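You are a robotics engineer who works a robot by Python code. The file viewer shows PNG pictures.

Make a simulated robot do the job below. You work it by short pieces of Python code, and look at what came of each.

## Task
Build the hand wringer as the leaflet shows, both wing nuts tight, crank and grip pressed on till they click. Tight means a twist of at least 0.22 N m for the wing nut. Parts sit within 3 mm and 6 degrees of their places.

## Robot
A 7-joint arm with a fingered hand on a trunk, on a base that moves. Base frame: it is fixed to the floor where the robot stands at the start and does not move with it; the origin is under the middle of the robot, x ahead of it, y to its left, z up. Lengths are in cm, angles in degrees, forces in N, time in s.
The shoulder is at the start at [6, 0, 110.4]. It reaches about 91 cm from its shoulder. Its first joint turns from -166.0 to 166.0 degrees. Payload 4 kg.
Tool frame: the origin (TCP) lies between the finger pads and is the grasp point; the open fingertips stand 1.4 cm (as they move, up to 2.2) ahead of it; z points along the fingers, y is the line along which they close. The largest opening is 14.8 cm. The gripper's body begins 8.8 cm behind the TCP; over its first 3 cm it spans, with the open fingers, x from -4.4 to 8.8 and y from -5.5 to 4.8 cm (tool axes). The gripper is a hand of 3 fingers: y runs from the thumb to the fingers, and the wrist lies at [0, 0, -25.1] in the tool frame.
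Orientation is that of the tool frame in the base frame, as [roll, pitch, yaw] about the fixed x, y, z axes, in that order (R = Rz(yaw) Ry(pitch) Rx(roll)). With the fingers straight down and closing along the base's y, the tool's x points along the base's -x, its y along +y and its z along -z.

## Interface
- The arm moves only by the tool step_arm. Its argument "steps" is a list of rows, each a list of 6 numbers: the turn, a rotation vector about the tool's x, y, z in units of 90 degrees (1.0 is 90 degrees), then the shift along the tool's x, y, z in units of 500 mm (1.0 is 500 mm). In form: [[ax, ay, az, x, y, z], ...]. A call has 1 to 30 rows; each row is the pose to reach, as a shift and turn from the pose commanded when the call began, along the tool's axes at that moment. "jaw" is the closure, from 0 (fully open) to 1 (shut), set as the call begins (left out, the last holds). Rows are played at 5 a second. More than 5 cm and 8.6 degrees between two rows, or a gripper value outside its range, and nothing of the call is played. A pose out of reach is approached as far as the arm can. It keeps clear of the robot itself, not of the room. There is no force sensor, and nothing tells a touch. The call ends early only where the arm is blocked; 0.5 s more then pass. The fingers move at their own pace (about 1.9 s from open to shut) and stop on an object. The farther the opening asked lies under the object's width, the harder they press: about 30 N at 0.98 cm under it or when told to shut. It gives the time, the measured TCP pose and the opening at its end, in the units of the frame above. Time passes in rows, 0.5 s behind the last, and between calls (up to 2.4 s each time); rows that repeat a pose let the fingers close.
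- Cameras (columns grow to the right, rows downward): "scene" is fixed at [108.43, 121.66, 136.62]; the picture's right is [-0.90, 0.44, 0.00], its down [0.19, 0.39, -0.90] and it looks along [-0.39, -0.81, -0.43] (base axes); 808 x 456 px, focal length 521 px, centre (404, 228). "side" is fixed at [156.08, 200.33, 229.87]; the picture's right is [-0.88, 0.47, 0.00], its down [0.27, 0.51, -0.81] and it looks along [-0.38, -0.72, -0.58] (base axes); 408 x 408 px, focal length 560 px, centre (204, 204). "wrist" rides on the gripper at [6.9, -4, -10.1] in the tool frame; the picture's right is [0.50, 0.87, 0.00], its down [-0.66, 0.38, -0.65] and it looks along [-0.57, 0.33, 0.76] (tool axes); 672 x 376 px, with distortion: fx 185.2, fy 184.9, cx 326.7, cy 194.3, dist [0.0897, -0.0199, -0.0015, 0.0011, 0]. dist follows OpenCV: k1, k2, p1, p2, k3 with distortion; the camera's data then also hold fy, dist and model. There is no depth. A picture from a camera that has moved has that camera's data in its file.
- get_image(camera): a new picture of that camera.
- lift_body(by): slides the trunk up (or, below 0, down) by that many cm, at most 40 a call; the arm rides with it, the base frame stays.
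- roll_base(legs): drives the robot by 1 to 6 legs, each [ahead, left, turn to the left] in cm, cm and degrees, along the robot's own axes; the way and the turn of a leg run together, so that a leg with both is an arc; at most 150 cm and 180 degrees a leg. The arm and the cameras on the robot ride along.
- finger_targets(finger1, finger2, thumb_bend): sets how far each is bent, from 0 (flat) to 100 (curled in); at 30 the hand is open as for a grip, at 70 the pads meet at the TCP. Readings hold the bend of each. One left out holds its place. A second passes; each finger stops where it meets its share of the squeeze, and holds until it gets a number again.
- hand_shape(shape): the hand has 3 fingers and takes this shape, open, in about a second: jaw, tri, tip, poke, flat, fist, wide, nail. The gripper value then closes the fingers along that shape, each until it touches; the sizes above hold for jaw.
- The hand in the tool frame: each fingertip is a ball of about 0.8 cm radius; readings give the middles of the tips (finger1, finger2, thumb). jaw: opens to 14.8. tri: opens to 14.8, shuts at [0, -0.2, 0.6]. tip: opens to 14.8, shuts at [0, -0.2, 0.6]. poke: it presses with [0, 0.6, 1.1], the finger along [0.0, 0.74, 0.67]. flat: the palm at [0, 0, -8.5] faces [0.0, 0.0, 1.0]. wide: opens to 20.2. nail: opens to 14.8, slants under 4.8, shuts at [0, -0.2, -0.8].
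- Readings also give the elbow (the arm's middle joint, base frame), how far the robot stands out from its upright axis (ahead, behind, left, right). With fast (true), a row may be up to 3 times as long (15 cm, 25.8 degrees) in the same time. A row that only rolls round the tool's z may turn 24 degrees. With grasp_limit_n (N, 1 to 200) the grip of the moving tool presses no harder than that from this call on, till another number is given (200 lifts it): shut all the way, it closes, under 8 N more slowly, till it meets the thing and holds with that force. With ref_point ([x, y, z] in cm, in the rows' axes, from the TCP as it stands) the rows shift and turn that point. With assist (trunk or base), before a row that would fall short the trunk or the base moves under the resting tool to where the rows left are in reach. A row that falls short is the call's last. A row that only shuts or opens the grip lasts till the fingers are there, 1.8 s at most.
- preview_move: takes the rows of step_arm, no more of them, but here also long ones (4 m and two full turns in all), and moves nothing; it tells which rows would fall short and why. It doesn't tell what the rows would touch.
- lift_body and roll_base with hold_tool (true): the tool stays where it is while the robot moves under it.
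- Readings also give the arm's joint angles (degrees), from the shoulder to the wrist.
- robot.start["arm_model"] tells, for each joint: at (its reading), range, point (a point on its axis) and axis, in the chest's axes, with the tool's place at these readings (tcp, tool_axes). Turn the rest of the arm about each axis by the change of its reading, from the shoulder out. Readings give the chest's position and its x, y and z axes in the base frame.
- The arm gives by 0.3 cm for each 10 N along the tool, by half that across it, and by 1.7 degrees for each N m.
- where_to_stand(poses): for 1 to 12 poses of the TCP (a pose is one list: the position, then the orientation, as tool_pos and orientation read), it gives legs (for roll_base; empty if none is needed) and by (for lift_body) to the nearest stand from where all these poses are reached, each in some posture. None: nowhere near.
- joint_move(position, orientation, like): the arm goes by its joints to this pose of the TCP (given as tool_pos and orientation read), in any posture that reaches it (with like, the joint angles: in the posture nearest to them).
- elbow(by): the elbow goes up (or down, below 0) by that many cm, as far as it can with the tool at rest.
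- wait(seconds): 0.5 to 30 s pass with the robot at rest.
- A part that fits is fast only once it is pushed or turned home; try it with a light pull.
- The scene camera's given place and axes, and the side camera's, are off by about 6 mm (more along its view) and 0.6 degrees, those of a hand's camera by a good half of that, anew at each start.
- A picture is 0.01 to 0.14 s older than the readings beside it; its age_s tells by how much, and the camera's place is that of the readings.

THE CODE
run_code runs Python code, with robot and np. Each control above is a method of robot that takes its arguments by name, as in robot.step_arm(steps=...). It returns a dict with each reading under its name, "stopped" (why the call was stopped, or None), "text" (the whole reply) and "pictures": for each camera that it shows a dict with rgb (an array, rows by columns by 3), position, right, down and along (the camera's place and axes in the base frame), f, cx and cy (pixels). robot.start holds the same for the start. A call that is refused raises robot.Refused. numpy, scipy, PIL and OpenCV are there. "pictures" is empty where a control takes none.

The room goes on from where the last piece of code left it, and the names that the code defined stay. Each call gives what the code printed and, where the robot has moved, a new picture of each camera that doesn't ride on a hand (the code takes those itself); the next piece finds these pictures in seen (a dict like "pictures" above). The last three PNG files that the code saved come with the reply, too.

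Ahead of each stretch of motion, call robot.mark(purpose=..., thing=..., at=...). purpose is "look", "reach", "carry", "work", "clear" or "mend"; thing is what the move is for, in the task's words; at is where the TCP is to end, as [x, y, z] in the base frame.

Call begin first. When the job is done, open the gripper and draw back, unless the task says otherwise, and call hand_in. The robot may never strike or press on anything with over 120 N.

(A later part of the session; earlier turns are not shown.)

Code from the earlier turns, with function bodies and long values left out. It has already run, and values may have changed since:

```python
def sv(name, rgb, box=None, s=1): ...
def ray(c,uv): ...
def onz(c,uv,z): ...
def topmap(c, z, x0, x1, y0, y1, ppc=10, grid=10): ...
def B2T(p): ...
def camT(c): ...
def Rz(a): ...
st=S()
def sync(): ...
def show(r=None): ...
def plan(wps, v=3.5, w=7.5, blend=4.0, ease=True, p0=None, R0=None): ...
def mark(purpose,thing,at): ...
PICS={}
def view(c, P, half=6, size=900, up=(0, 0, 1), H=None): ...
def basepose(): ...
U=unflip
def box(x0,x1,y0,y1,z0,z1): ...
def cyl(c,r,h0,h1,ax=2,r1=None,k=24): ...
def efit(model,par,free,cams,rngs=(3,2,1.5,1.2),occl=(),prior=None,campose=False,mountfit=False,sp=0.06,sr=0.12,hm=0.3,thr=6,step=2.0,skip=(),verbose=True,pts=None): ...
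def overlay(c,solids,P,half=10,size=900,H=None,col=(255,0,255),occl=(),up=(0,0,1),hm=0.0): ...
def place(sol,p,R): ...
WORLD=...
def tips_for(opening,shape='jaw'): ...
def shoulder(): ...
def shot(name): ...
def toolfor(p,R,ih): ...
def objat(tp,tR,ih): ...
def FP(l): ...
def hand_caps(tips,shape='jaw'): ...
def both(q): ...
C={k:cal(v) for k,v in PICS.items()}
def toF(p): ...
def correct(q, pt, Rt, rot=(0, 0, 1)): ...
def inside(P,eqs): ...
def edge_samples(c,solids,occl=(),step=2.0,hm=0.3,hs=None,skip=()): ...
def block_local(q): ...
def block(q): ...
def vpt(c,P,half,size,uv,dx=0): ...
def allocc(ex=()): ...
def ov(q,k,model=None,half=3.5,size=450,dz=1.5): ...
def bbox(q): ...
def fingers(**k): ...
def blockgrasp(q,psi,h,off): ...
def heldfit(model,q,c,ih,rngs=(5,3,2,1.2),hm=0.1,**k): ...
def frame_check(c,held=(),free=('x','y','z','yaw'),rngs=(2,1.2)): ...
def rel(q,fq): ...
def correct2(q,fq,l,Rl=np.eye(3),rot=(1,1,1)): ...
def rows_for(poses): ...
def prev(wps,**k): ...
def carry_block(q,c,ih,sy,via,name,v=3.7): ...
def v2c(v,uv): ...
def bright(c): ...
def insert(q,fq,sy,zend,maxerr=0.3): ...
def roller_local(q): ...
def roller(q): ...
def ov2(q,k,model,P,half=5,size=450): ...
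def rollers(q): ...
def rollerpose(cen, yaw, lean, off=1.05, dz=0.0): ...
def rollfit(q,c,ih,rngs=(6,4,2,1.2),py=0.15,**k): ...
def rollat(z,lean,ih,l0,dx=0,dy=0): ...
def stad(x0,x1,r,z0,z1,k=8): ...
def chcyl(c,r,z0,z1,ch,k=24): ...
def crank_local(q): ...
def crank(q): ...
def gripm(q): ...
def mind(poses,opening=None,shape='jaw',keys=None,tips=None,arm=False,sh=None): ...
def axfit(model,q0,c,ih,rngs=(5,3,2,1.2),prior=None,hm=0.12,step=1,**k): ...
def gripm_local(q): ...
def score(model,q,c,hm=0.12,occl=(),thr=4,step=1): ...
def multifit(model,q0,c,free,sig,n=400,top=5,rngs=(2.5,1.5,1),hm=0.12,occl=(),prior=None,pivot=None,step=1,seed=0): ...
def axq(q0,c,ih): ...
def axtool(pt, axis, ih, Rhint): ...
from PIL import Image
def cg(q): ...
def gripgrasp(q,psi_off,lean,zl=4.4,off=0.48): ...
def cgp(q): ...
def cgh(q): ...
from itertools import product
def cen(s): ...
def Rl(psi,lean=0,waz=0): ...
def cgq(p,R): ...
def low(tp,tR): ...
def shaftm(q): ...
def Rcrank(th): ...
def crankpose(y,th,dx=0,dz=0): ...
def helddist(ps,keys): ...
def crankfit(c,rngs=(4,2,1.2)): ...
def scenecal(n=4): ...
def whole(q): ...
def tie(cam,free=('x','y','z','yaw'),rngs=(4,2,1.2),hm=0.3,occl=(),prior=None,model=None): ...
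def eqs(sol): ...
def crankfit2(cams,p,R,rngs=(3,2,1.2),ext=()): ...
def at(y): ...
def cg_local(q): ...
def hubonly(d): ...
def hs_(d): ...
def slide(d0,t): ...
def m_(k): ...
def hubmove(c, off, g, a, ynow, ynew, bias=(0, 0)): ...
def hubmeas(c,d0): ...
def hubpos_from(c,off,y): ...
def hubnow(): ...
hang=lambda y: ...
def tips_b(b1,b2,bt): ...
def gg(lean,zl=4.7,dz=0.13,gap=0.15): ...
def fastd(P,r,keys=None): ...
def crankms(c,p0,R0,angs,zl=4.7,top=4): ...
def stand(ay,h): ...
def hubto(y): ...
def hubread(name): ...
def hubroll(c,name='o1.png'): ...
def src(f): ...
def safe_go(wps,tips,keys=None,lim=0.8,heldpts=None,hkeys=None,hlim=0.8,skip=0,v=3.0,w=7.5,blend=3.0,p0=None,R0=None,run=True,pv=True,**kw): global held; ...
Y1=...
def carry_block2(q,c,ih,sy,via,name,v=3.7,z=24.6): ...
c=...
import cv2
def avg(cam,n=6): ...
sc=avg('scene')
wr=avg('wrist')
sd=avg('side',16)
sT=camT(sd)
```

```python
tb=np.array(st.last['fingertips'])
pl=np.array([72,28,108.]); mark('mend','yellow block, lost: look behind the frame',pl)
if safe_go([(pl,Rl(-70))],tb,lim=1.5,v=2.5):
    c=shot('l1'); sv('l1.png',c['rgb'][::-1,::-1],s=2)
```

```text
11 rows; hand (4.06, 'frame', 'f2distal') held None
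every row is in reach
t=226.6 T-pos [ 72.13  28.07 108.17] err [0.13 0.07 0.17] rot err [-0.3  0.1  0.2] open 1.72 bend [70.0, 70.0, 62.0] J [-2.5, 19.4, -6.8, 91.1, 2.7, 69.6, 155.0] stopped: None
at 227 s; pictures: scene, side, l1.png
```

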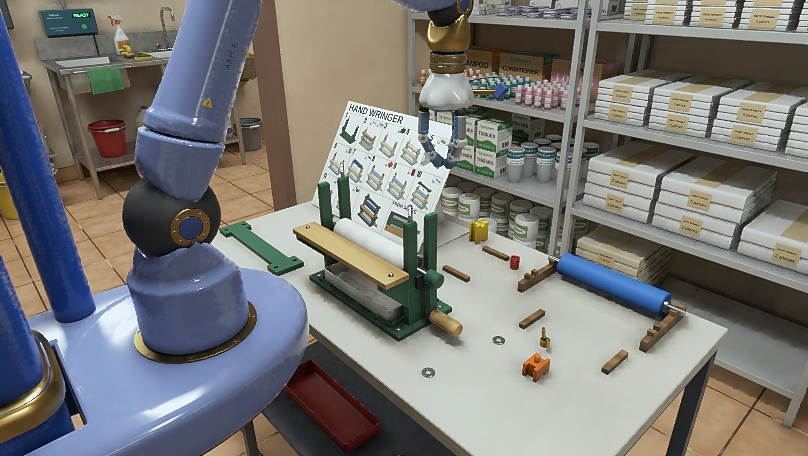

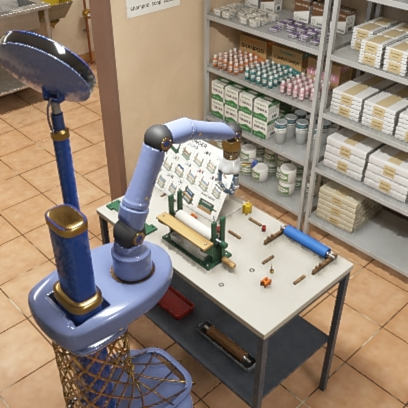

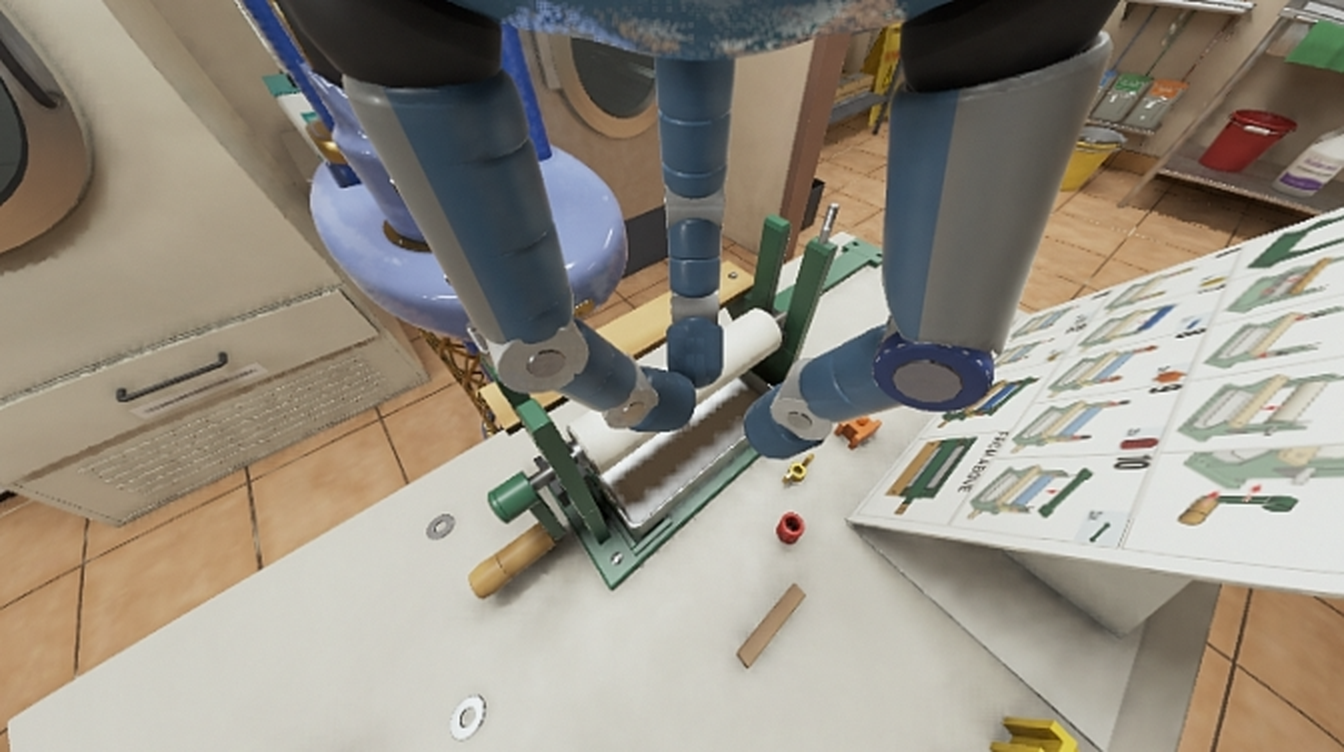

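```python
pl=np.array([108,60,97.]); mark('mend','yellow block, lost: look at the floor',pl)
if safe_go([(np.array([82,46,110.]),Rl(-85)),(pl,Rl(-125))],tips_for(14),lim=1.0,v=4,skip=1,jaw=0.3):
    c=shot('l2'); sv('l2.png',c['rgb'][::-1,::-1],s=2)
```

```text
15 rows; hand (4.0, 'frame', 'f2distal') held None
every row is in reach
t=230.0 T-pos [107.94  59.98  96.87] err [-0.06 -0.02 -0.13] rot err [-0.3  0.3  0.1] open 13.97 bend [32.0, 32.0, 32.0] J [39.4, 14.5, -37.8, 123.7, 12.9, 45.6, 129.4] stopped: None
at 230 s; pictures: scene, side, l2.png
```

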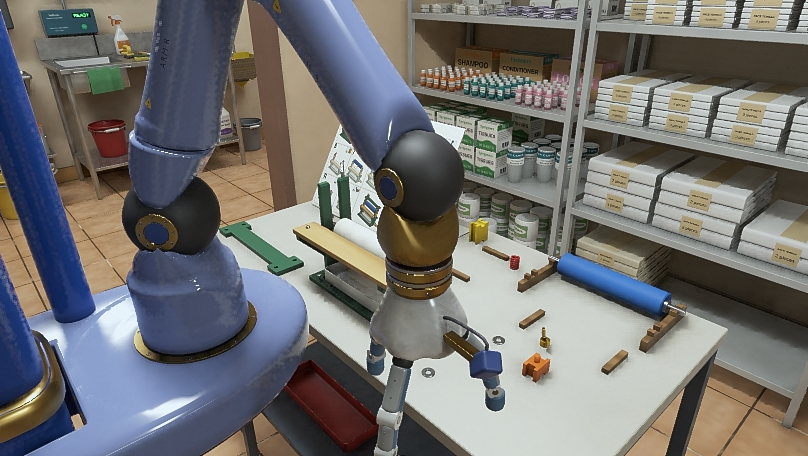

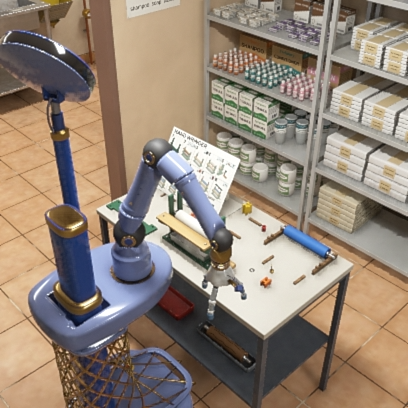

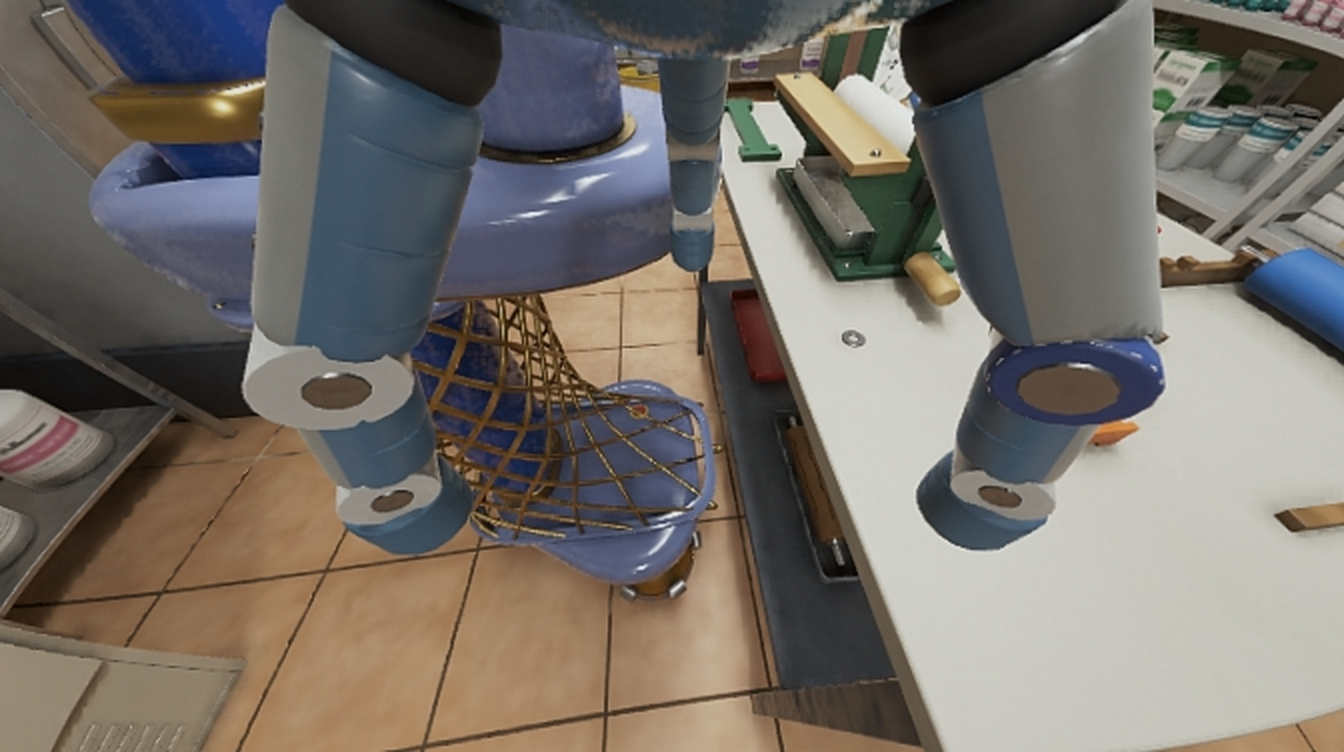

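```python
c['rgb']=avg('wrist',8)['rgb']
sv('z.png',c['rgb'][::-1,::-1],box=(230,90,450,330),s=5)
sd=camT(avg('side')); sc=camT(avg('scene'))
ims=[]
for cc in (C['y1c'],C['l1'],C['l2'],sd):
    m=topmap(cc,0,0,200,-80,130,ppc=3,grid=20)
    m=m['rgb'] if isinstance(m,dict) else m
    ims.append(np.asarray(m))
print(ims[0].shape)
Image.fromarray(np.vstack([np.hstack(ims[:2]),np.hstack(ims[2:])])).save('maps.png')
```

```text
(600, 630, 3)
at 230 s; pictures: z.png, maps.png
```

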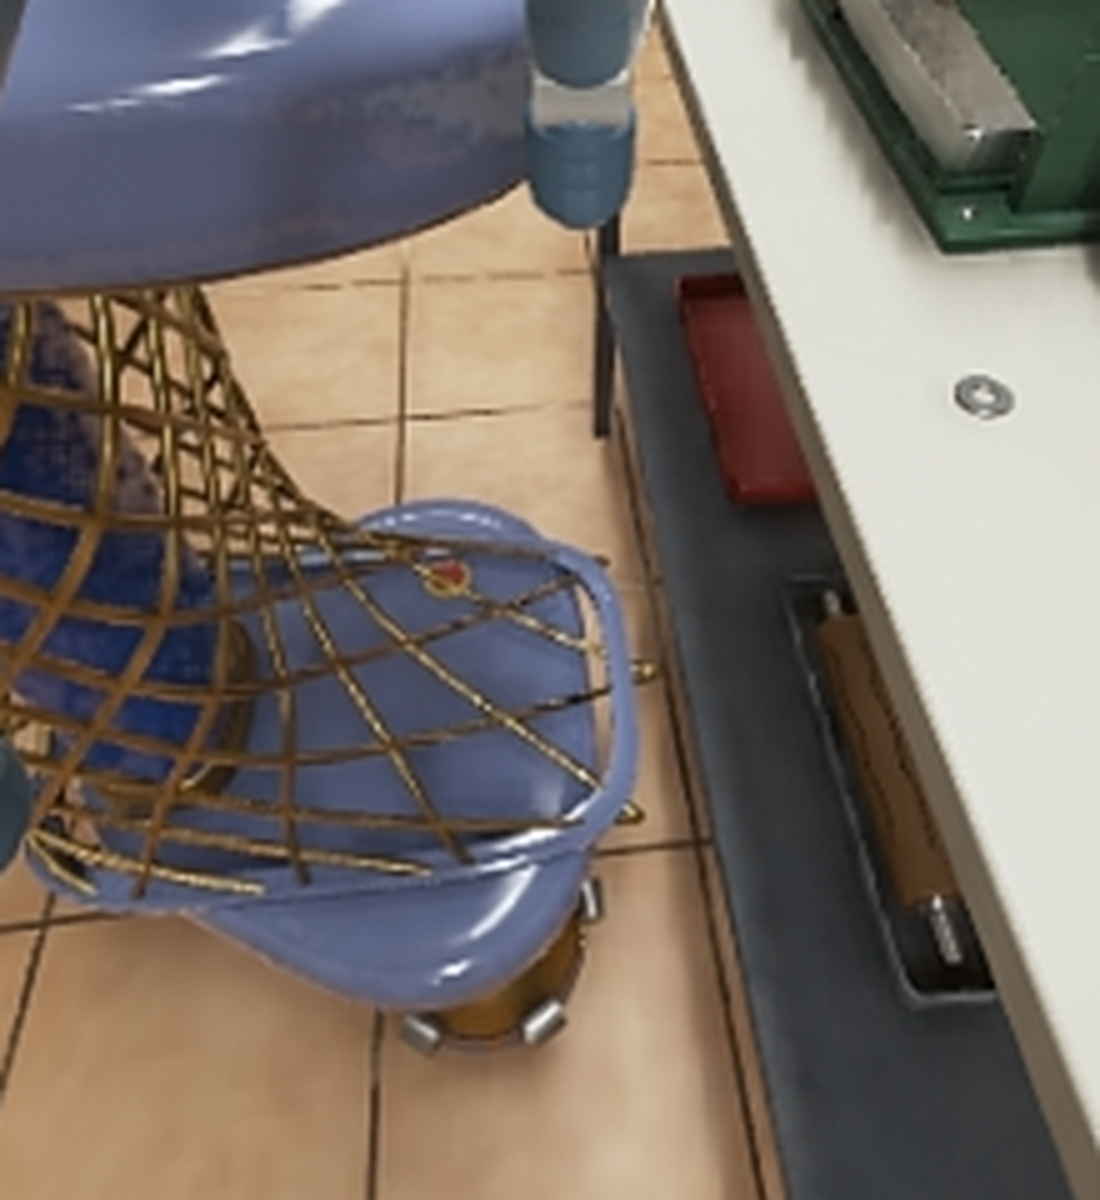

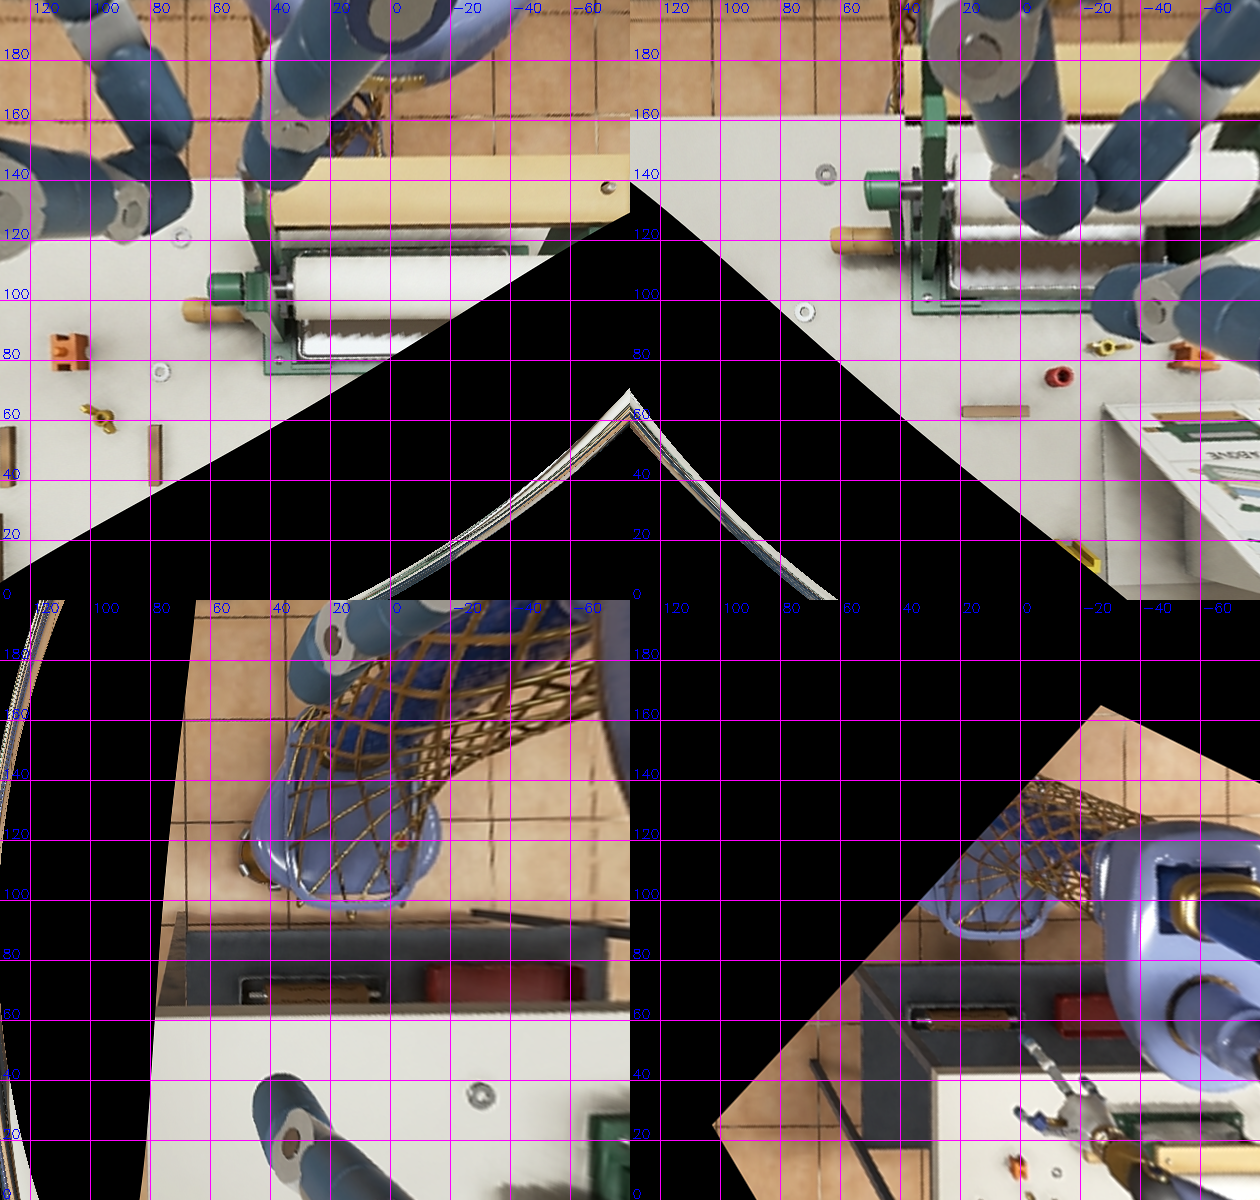

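```python
pl=np.array([120,74,52.]); Rt=Rl(-150,12,60)
wps=[(np.array([116,72,82.]),Rl(-140)),(pl,Rt)]
print(np.linalg.norm(pl-25.1*Rt[:,2]-shoulder()))
WORLD['tablebody']=[box(43,97.3,-31,71,0,79.9)]
mark('mend','yellow block, lost: look under the table',pl)
if safe_go(wps,tips_for(14),lim=2.0,v=4.2):
    c=shot('l3'); sv('l3.png',c['rgb'][::-1,::-1],s=2)
    print(st.last['stands out'],B2T(np.array(st.last['elbow'])))
```

```text
62.551546177155466
14 rows; hand (11.55, 'table', 'thumbdistal') held None
every row is in reach
t=233.3 T-pos [119.97  74.19  52.04] err [-0.03  0.19  0.04] rot err [-0.3  0.2 -0. ] open 13.97 bend [32.0, 32.0, 32.0] J [84.3, 99.8, -21.2, 50.3, 40.2, 47.6, 125.2] stopped: None
[26.1, 34.2, 34.2, 59.7] [116.559  58.61  101.45 ]
at 233 s; pictures: scene, side, l3.png
```

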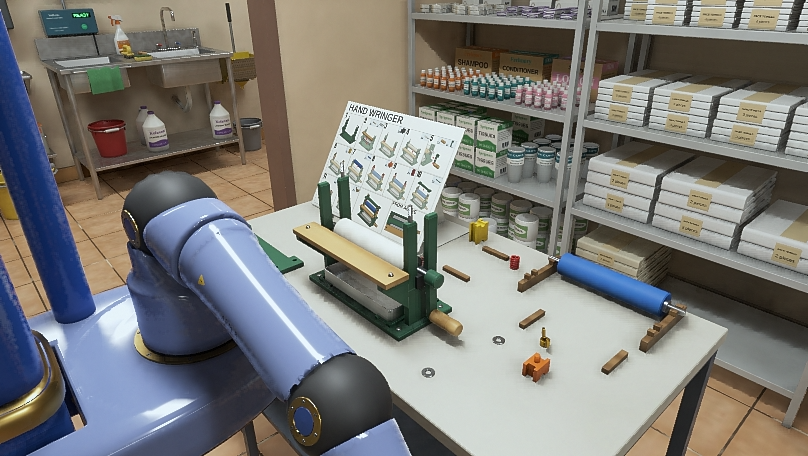

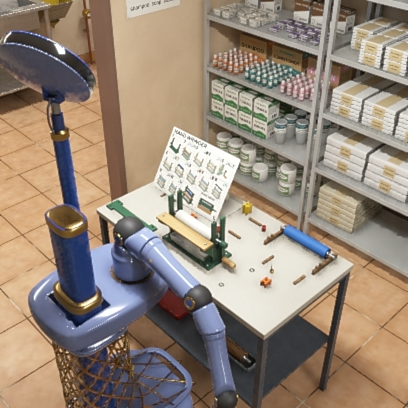

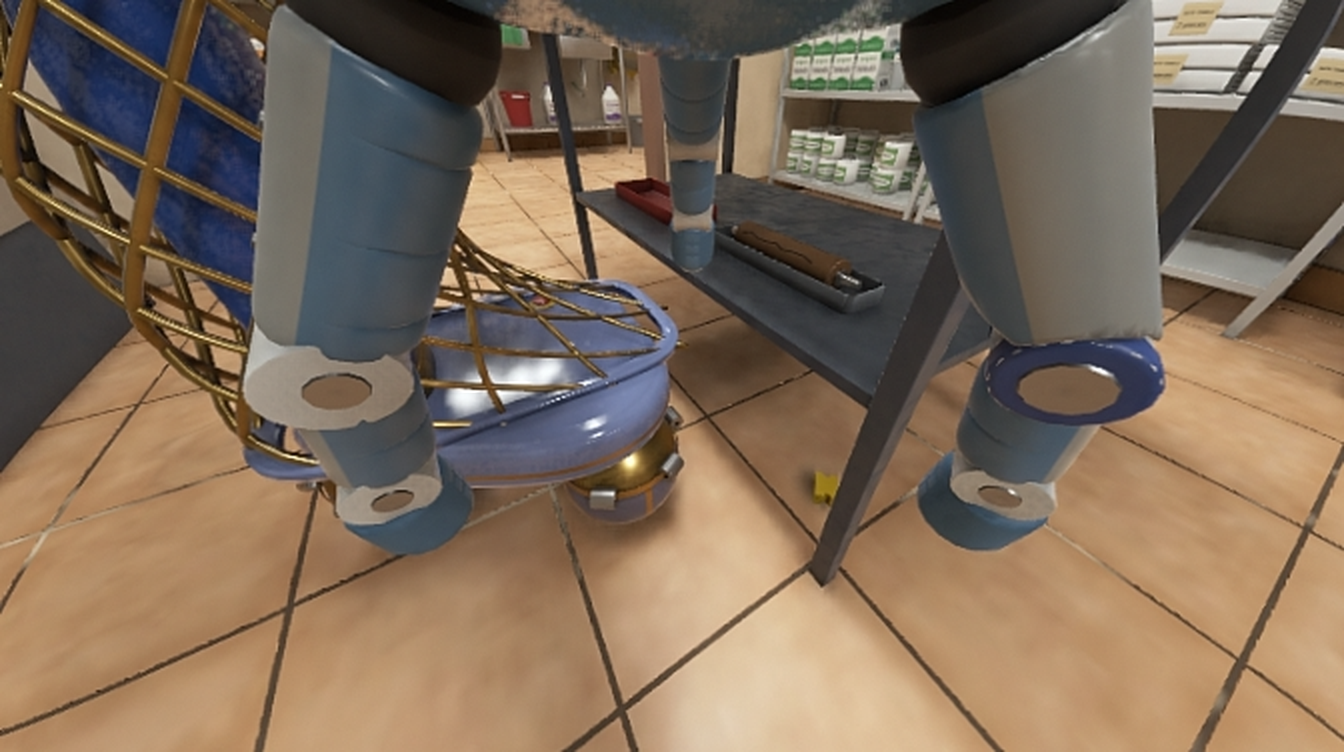

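```python
c['rgb']=avg('wrist',8)['rgb']; c.pop('_sm',None)
sv('z.png',c['rgb'][::-1,::-1],box=(380,190,460,300),s=9)
print('block',onz(c,U(826,488),1.3))
print('leg foot',onz(c,U(822,585),0),onz(c,U(809,572),0),onz(c,U(836,574),0))
# shelf's front edge: intersect with the plane X'=const
def onx(c,uv,x):
    d=ray(c,uv); d=np.ravel(d); p=np.array(c['position']); return p+d*(x-p[0])/d[0]
for x in (94,95,96): print(x,[onx(c,U(*uv),x).round(1).tolist() for uv in ((868,398),(866,407),(700,288),(580,197))])
print('l2',[onx(C['l2'],U(*uv),95.5).round(1).tolist() for uv in ((778,686),(703,283),(702,354))])
print('wheel',onz(c,U(625,520),0))
v=view(c,onz(c,U(826,488),1.3),half=6,size=700); sv('z2.png',v['rgb'])
```

```text
block [83.932 60.042  1.3  ]
leg foot [95.779 70.503  0.   ] [96.132 68.327  0.   ] [92.842 70.459  0.   ]
94 [[94.0, 66.5, 32.8], [94.0, 66.7, 31.6], [94.0, 32.9, 31.5], [94.0, -32.7, 32.2]]
95 [[95.0, 67.0, 33.7], [95.0, 67.2, 32.5], [95.0, 34.5, 32.4], [95.0, -29.0, 33.1]]
96 [[96.0, 67.5, 34.5], [96.0, 67.7, 33.4], [96.0, 36.1, 33.3], [96.0, -25.3, 34.0]]
l2 [[95.5, 67.5, 31.2], [95.5, -29.2, 32.4], [95.5, -24.8, 2.9]]
wheel [116.986  46.884   0.   ]
at 233 s; pictures: z.png, z2.png
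```

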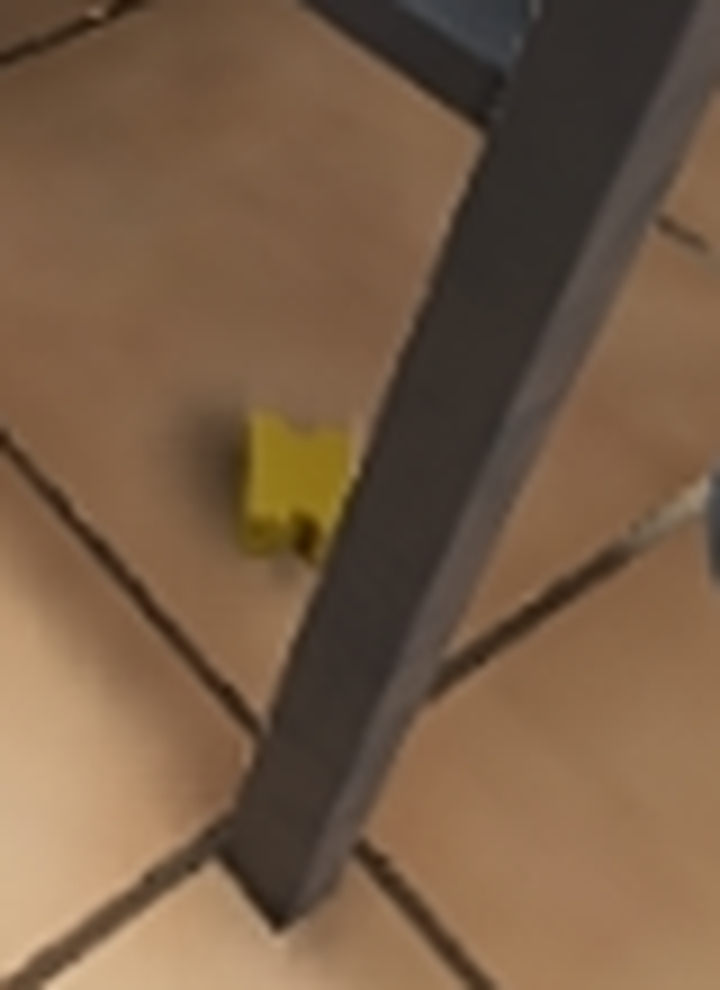

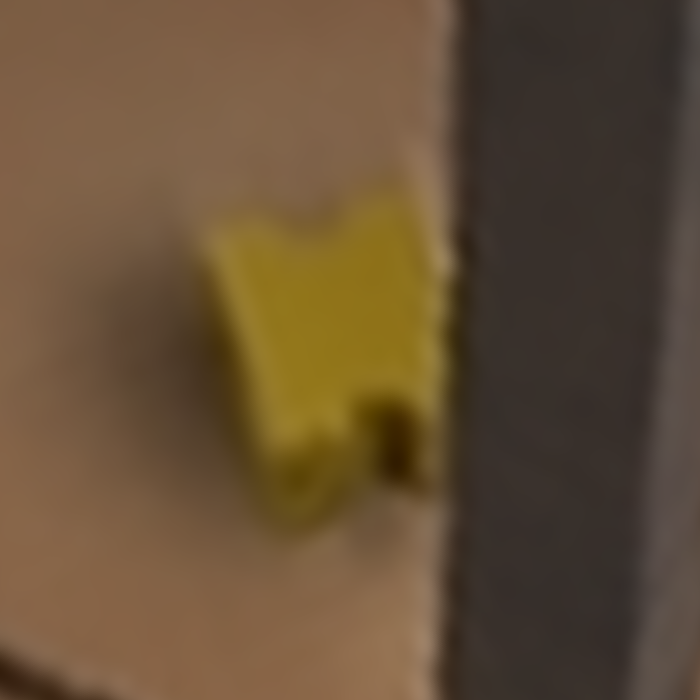

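```python
def lyingblock(d):
    # d: centre x,y on a surface at z, az of the block's long axis; wide face down
    R=Rz(d['az'])@np.array([[0,0,1],[1,0,0],[0,1,0.]])
    p=np.array([d['x'],d['y'],d['z']+1.28])-R[:,2]*2.41
    return p,R
lb=lambda d: place(block_local(Y1),*lyingblock(d))
WORLD['legs']=[box(92.8,96.0,67.2,70.5,0,77),box(92.8,96,-30,-26.8,0,77)]
WORLD['shelf']=[box(44,96,-30,70.2,31,34)]
WORLD['top']=[box(43,97.4,-31,71,76,80)]
WORLD.pop('tablebody')
best=[]
for az in (30,40,50,60):
    for dx,dy in product((-0.5,0.5),(-0.5,0.5)):
        d=efit(lb,dict(x=83.6+dx,y=60.5+dy,z=0,az=az),('x','y','az'),[c],rngs=(2,1.5,1),step=0.6,thr=4,occl=eqs(WORLD['legs']),verbose=False,prior=dict(az=15))
        best.append((score(lb,d,c,occl=eqs(WORLD['legs'])),d))
best.sort(key=lambda a:-a[0]); print([(round(s,2),round(d['x'],1),round(d['y'],1),round(d['az'])) for s,d in best[:8]])
LB=best[0][1]
sv('o1.png',overlay(c,lb(LB)+WORLD['legs'],np.array([84,60,1.3]),half=8,size=700)['rgb'])
print(WORLD['table'])
```

```text
[(0.4, np.float64(84.1), np.float64(60.3), 39), (0.4, np.float64(84.1), np.float64(60.3), 39), (0.39, np.float64(84.1), np.float64(60.3), 38), (0.39, np.float64(84.1), np.float64(60.3), 39), (0.39, np.float64(84.2), np.float64(60.3), 38), (0.39, np.float64(84.1), np.float64(60.3), 38), (0.39, np.float64(84.1), np.float64(60.3), 41), (0.39, np.float64(84.1), np.float64(60.3), 39)]
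[array([[ 43.  , -31.3 ,  77.  ],
       [ 43.  , -31.3 ,  79.97],
       [ 43.  ,  71.3 ,  77.  ],
       [ 43.  ,  71.3 ,  79.97],
       [ 97.5 , -31.3 ,  77.  ],
       [ 97.5 , -31.3 ,  79.97],
       [ 97.5 ,  71.3 ,  77.  ],
       [ 97.5 ,  71.3 ,  79.97]])]
at 233 s; pictures: o1.png
```

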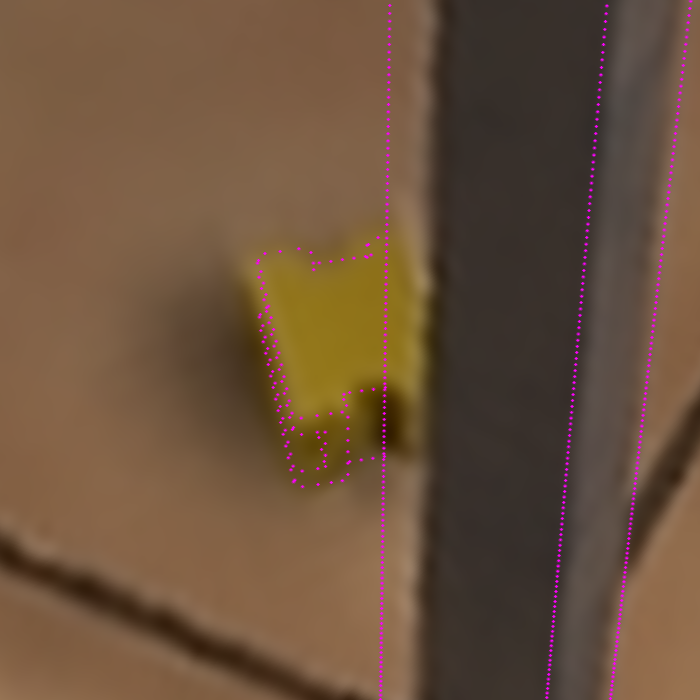

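```python
mark('mend','yellow block on the floor',[84,60.3,2])
r=robot.lift_body(by=-30); st.last=r; sync(); show()
r=robot.lift_body(by=-23,hold_tool=True); st.last=r; sync(); show()
print(r['stopped'],r['trunk travel left (down, up)'],r['stands out'],B2T(np.array(r['elbow'])),shoulder())
c=shot('l4'); sv('l4.png',c['rgb'][::-1,::-1],s=2)
```

```text
t=237.3 T-pos [120.01  74.18  22.06] err [0. 0. 0.] rot err [0. 0. 0.] open 13.97 bend [32.0, 32.0, 32.0] J [84.6, 99.6, -20.5, 50.5, 39.2, 47.1, 125.5] stopped: None
t=241.6 T-pos [120.01  74.14  22.05] err [0. 0. 0.] rot err [0. 0. 0.] open 13.97 bend [32.0, 32.0, 32.0] J [78.7, 63.5, -24.2, 83.9, 35.5, 52.3, 121.5] stopped: None
None [-0.9, 58.1] [26.1, 34.2, 34.2, 59.7] [113.403  57.003  69.2  ] [118.444  26.02   57.33 ]
at 242 s; pictures: scene, side, l4.png
```

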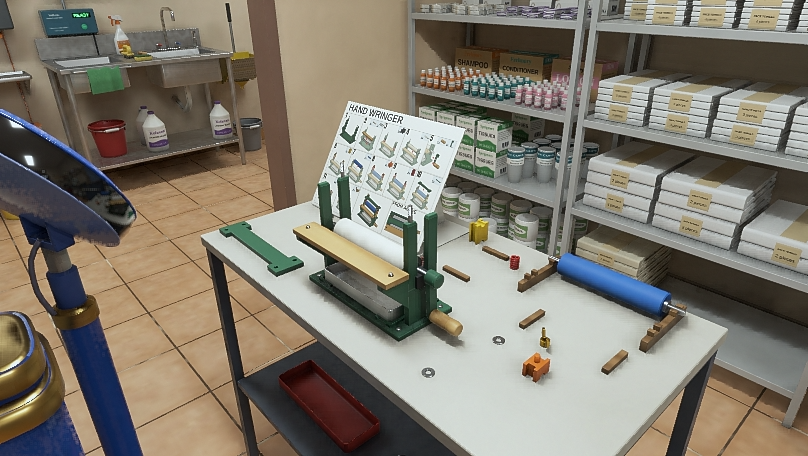

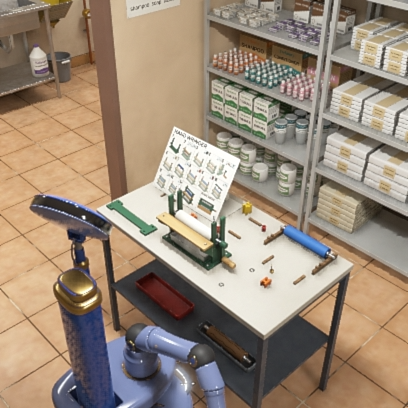

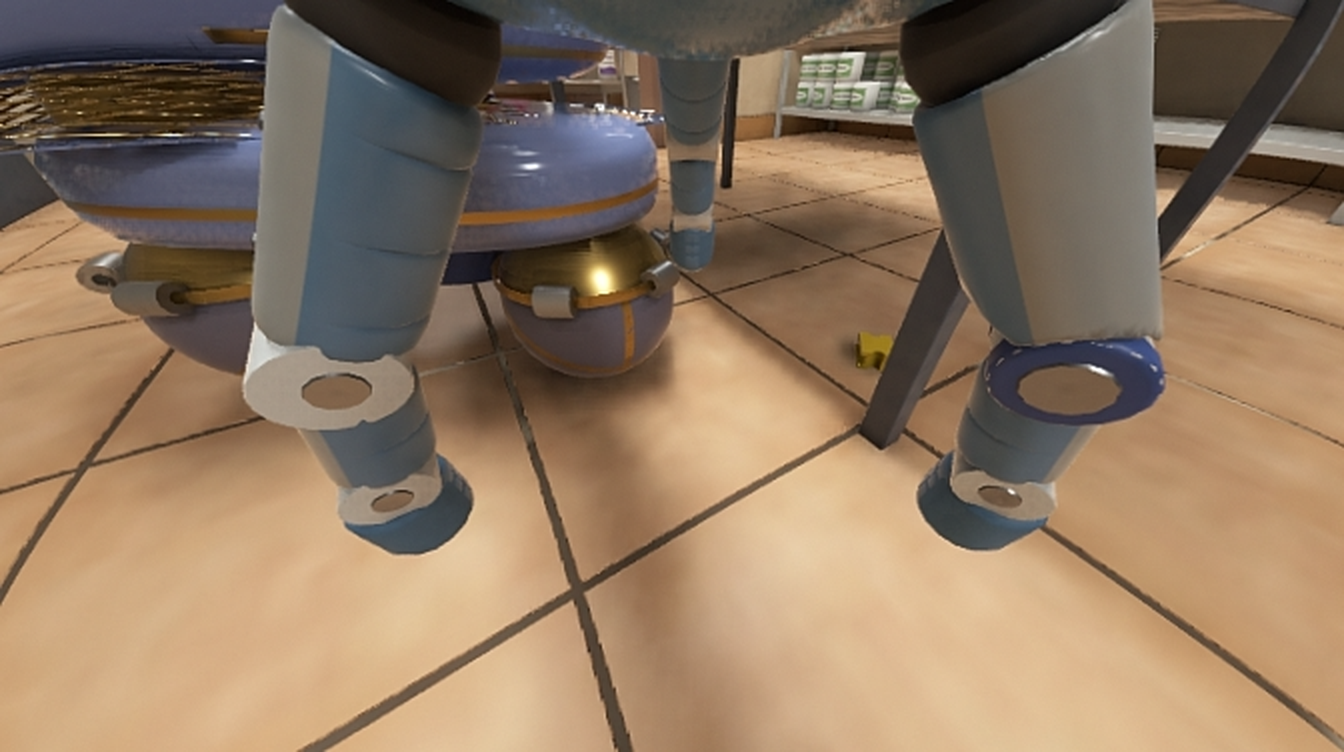

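```python
c['rgb']=avg('wrist',6)['rgb']; c.pop('_sm',None)
legm=lambda d:[box(d['x']-d['w'],d['x']+d['w'],d['y']-d['w'],d['y']+d['w'],0,30)]
LG=efit(legm,dict(x=94.5,y=69.3,w=1.5),('x','y','w'),[C['l3'],C['l4']],rngs=(4,2,1.2),step=1,thr=5)
WORLD['legs']=[box(LG['x']-LG['w'],LG['x']+LG['w'],LG['y']-LG['w'],LG['y']+LG['w'],0,77)]
LB=efit(lb,LB,('x','y','az'),[C['l3'],C['l4']],rngs=(2.5,1.5,1),step=0.6,thr=4,occl=eqs(WORLD['legs']),prior=dict(az=15))
sv('o1.png',overlay(c,lb(LB)+WORLD['legs'],np.array([86,62,1.3]),half=9,size=700)['rgb'])
WORLD['floor']=[box(0,200,-50,150,-5,0)]
WORLD['rbase']=[cyl((113.5,46.5),9.5,0,25),box(98.3,150,0,45,12,28)]
KF=['legs','shelf','top','floor','rbase']
def floorgrasp(d,az,L,x0=-0.3,yf=3.7,z=1.42):
    # yf: the two fingers' tips this far to the side of the block's middle
    R=Rl(az,L,az); xh=Rz(az)[:,0]; yh=Rz(az)[:,1]
    return np.array([d['x'],d['y'],z])+xh*x0+yh*(yf-0.59)-0.6*R[:,2],R
for az in (5,10,15):
  for L in (40,45):
    for yf in (4.2,2.4):
        pt,Rt=floorgrasp(LB,az,L,yf=yf,z=1.55)
        print(az,L,yf,pt.round(1),[mind([(pt,Rt)],tips=tips_b(68,68,38),keys=[k],arm=True)[::2] for k in KF])
```

```text
x=94.785(0.06) y=69.282(0.03) w=1.344(0.01)
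   l3 211 med|e|=0.25 
   l4 244 med|e|=0.22 
x=84.099(0.08) y=60.261(0.06) az=35.409(1.08)
   l3 129 med|e|=0.34 
   l4 168 med|e|=0.33 
5 40 4.2 [83.9 63.9  2. ] [(-1.1, 'wrist'), (0.91, 'arm'), (19.35, 'arm'), (0.05, 'f2distal'), (5.58, 'arm')]
5 40 2.4 [84.  62.1  2. ] [(0.7, 'wrist'), (0.87, 'arm'), (18.78, 'arm'), (0.05, 'f2distal'), (5.12, 'arm')]
5 45 4.2 [83.9 63.9  2. ] [(-0.7, 'wrist'), (2.45, 'arm'), (20.8, 'arm'), (-0.02, 'f2distal'), (4.78, 'arm')]
5 45 2.4 [84.1 62.1  2. ] [(0.95, 'wrist'), (2.37, 'arm'), (20.34, 'arm'), (-0.02, 'f2distal'), (3.91, 'arm')]
10 40 4.2 [83.6 63.8  2. ] [(-2.22, 'wrist'), (0.65, 'arm'), (19.84, 'arm'), (0.05, 'f2distal'), (6.36, 'arm')]
10 40 2.4 [83.9 62.1  2. ] [(-0.43, 'wrist'), (0.72, 'arm'), (19.2, 'arm'), (0.05, 'f2distal'), (5.49, 'arm')]
10 45 4.2 [83.6 63.8  2. ] [(-1.94, 'wrist'), (2.17, 'arm'), (21.2, 'arm'), (-0.02, 'f2distal'), (5.67, 'arm')]
10 45 2.4 [83.9 62.1  2. ] [(-0.28, 'wrist'), (2.24, 'arm'), (20.7, 'arm'), (-0.02, 'f2distal'), (4.75, 'arm')]
15 40 4.2 [83.2 63.8  2. ] [(-3.26, 'wrist'), (0.32, 'arm'), (20.31, 'arm'), (0.05, 'f2distal'), (7.2, 'arm')]
15 40 2.4 [83.7 62.   2. ] [(-1.54, 'wrist'), (0.49, 'arm'), (19.67, 'arm'), (0.05, 'f2distal'), (6.23, 'arm')]
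15 45 4.2 [83.3 63.8  2. ] [(-3.14, 'wrist'), (1.79, 'arm'), (21.58, 'arm'), (-0.02, 'f2distal'), (6.58, 'arm')]
15 45 2.4 [83.8 62.   2. ] [(-1.52, 'wrist'), (1.99, 'arm'), (21.09, 'arm'), (-0.02, 'f2distal'), (5.62, 'arm')]
at 242 s; pictures: o1.png
```

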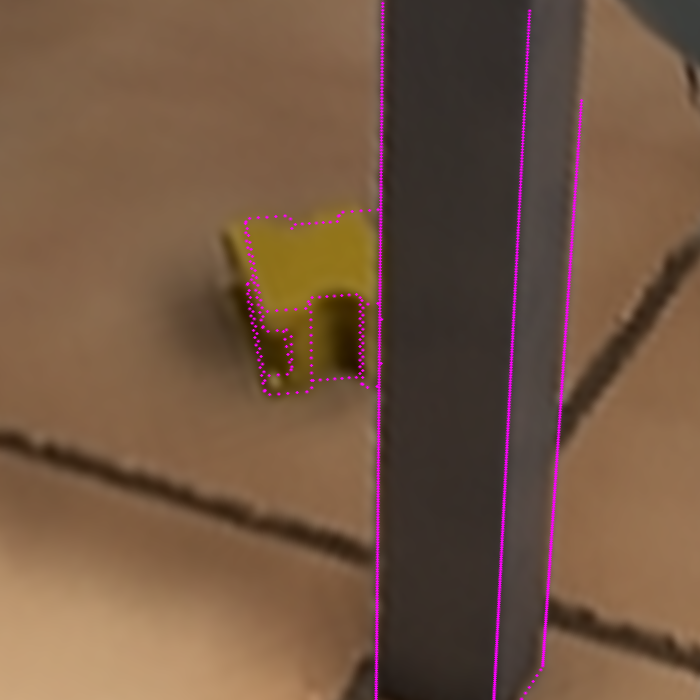

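```python
def floorgrasp(d,az,L,x0=0.0,yf=3.7,z=1.55):
    R=Rl(az+180,L,az); xh=Rz(az)[:,0]; yh=-Rz(az)[:,1]
    return np.array([d['x'],d['y'],z])+xh*x0+yh*(yf-0.59)-0.6*R[:,2],R
for az in (10,15,20):
  for L in (42,46):
    for yf in (3.8,2.9):
        pt,Rt=floorgrasp(LB,az,L,yf=yf,z=1.6)
        print(az,L,yf,pt.round(1),[mind([(pt,Rt)],tips=tips_b(68,68,38),keys=[k],arm=True)[::2] for k in KF])
pt,Rt=floorgrasp(LB,15,44,yf=3.8)
Re=Rl(188,44,8)
wps=[(np.array([106,62,11.]),Rl(195,30,25)),(np.array([99,59.0,6.5]),Re)]
ps=plan(wps,v=3); print([mind(ps,tips=tips_for(3),keys=[k],arm=True) for k in KF])
w2=[(np.array([90,56.3,5.5]),Re),(pt+[0.5,0,3.2],Rt),(pt,Rt)]
ps=plan(w2,v=2,p0=wps[-1][0],R0=Re); print([mind(ps,tips=tips_b(68,68,38),keys=[k],arm=True) for k in KF])
prev(wps+w2,v=3)
```

```text
10 42 3.8 [85.1 57.2  2. ] [(2.58, 'camera'), (1.77, 'arm'), (18.57, 'arm'), (0.07, 'f1distal'), (3.05, 'arm')]
10 42 2.9 [84.9 58.1  2. ] [(1.68, 'camera'), (1.74, 'arm'), (18.75, 'arm'), (0.07, 'f1distal'), (3.63, 'arm')]
10 46 3.8 [85.1 57.2  2. ] [(2.58, 'camera'), (2.96, 'arm'), (19.93, 'arm'), (0.02, 'f1distal'), (2.5, 'arm')]
10 46 2.9 [84.9 58.1  2. ] [(1.68, 'camera'), (2.94, 'arm'), (20.1, 'arm'), (0.02, 'f1distal'), (2.81, 'arm')]
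15 42 3.8 [85.3 57.3  2. ] [(1.45, 'camera'), (1.92, 'arm'), (18.91, 'arm'), (0.07, 'f1distal'), (3.94, 'arm')]
15 42 2.9 [85.1 58.1  2. ] [(0.57, 'camera'), (1.82, 'arm'), (19.11, 'arm'), (0.07, 'f1distal'), (4.29, 'arm')]
15 46 3.8 [85.3 57.3  2. ] [(1.43, 'camera'), (3.1, 'arm'), (20.29, 'arm'), (0.02, 'f1distal'), (3.01, 'arm')]
15 46 2.9 [85.1 58.1  2. ] [(0.53, 'camera'), (3.0, 'arm'), (20.46, 'arm'), (0.02, 'f1distal'), (3.26, 'arm')]
20 42 3.8 [85.6 57.4  2. ] [(0.37, 'camera'), (1.95, 'arm'), (19.29, 'arm'), (0.07, 'f1distal'), (4.45, 'arm')]
20 42 2.9 [85.3 58.2  2. ] [(-0.48, 'camera'), (1.78, 'arm'), (19.51, 'arm'), (0.07, 'f1distal'), (4.69, 'arm')]
20 46 3.8 [85.6 57.4  2. ] [(0.3, 'camera'), (3.1, 'arm'), (20.64, 'arm'), (0.02, 'f1distal'), (3.5, 'arm')]
20 46 2.9 [85.3 58.2  2. ] [(-0.55, 'camera'), (2.93, 'arm'), (20.8, 'arm'), (0.02, 'f1distal'), (4.02, 'arm')]
[(4.78, 'legs', 'thumbknuckle'), (14.01, 'shelf', 'palm'), (18.2, 'top', 'arm'), (3.83, 'floor', 'f1distal'), (0.89, 'rbase', 'wrist')]
[(1.44, 'legs', 'camera'), (2.52, 'shelf', 'arm'), (16.99, 'top', 'arm'), (-0.01, 'floor', 'f1distal'), (-0.29, 'rbase', 'wrist')]
every row is in reach
at 242 s; pictures: scene, side
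```

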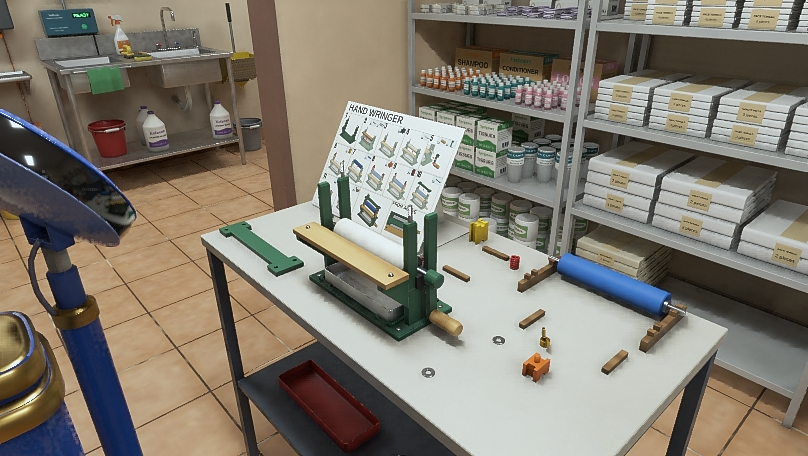

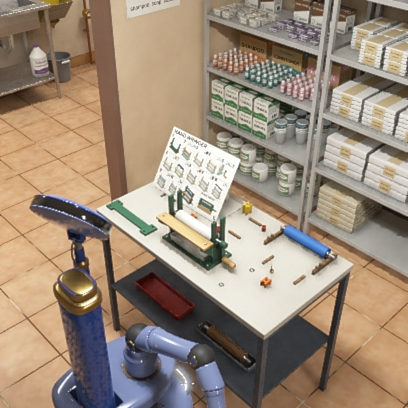

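```python
WORLD['rbase']=[cyl((113.5,46.5),9.5,0,25),box(98.3,150,0,45,12,28),box(101,158,2,50,30,42)]
Re=Rl(198,38,18)
wps=[(np.array([108,64,13.]),Rl(203,24,35)),(np.array([98,59.3,7.5]),Re)]
w2=[(np.array([91,57.2,6.3]),Rl(195,42,15)),(pt+[0.5,0,3.2],Rt)]
ps=plan(w2,v=1.5,p0=wps[-1][0],R0=Re); print([mind(ps,tips=tips_b(68,68,42),keys=[k],arm=True) for k in KF])
if safe_go(wps,tips_for(5),keys=KF,lim=1.5,v=3,jaw=1-4/20.2):
    c=shot('l5'); sv('l5.png',c['rgb'][::-1,::-1],s=2)
    print('elbow',B2T(np.array(st.last['elbow'])),'wrist',st.p-25.1*st.R[:,2])
    LB=efit(lb,LB,('x','y','az'),[c],rngs=(5,3,1.5,1),step=0.8,thr=4,prior=dict(az=15),hm=0.1)
    sv('o1.png',overlay(c,lb(LB)+WORLD['legs'],np.array([84,60,1.3]),half=6,size=700,hm=0.1)['rgb'])
```

```text
[(0.79, 'legs', 'thumbknuckle'), (2.73, 'shelf', 'arm'), (16.6, 'top', 'arm'), (3.19, 'floor', 'f1distal'), (2.4, 'rbase', 'arm')]
12 rows; hand (2.21, 'legs', 'thumbknuckle') held None
every row is in reach
t=244.5 T-pos [98.07 59.25  7.42] err [ 0.07 -0.05 -0.08] rot err [-0.2  0.   0. ] open 3.98 bend [59.0, 59.0, 59.0] J [90.9, 80.7, 9.9, 98.2, 65.5, 29.3, 98.5] stopped: None
elbow [118.353  59.687  59.16 ] wrist [112.697  64.075  27.279]
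x=84.520(0.06) y=59.991(0.04) az=42.956(1.31)
   l5 235 med|e|=0.21
at 244 s; pictures: scene, side, l5.png, o1.png
```

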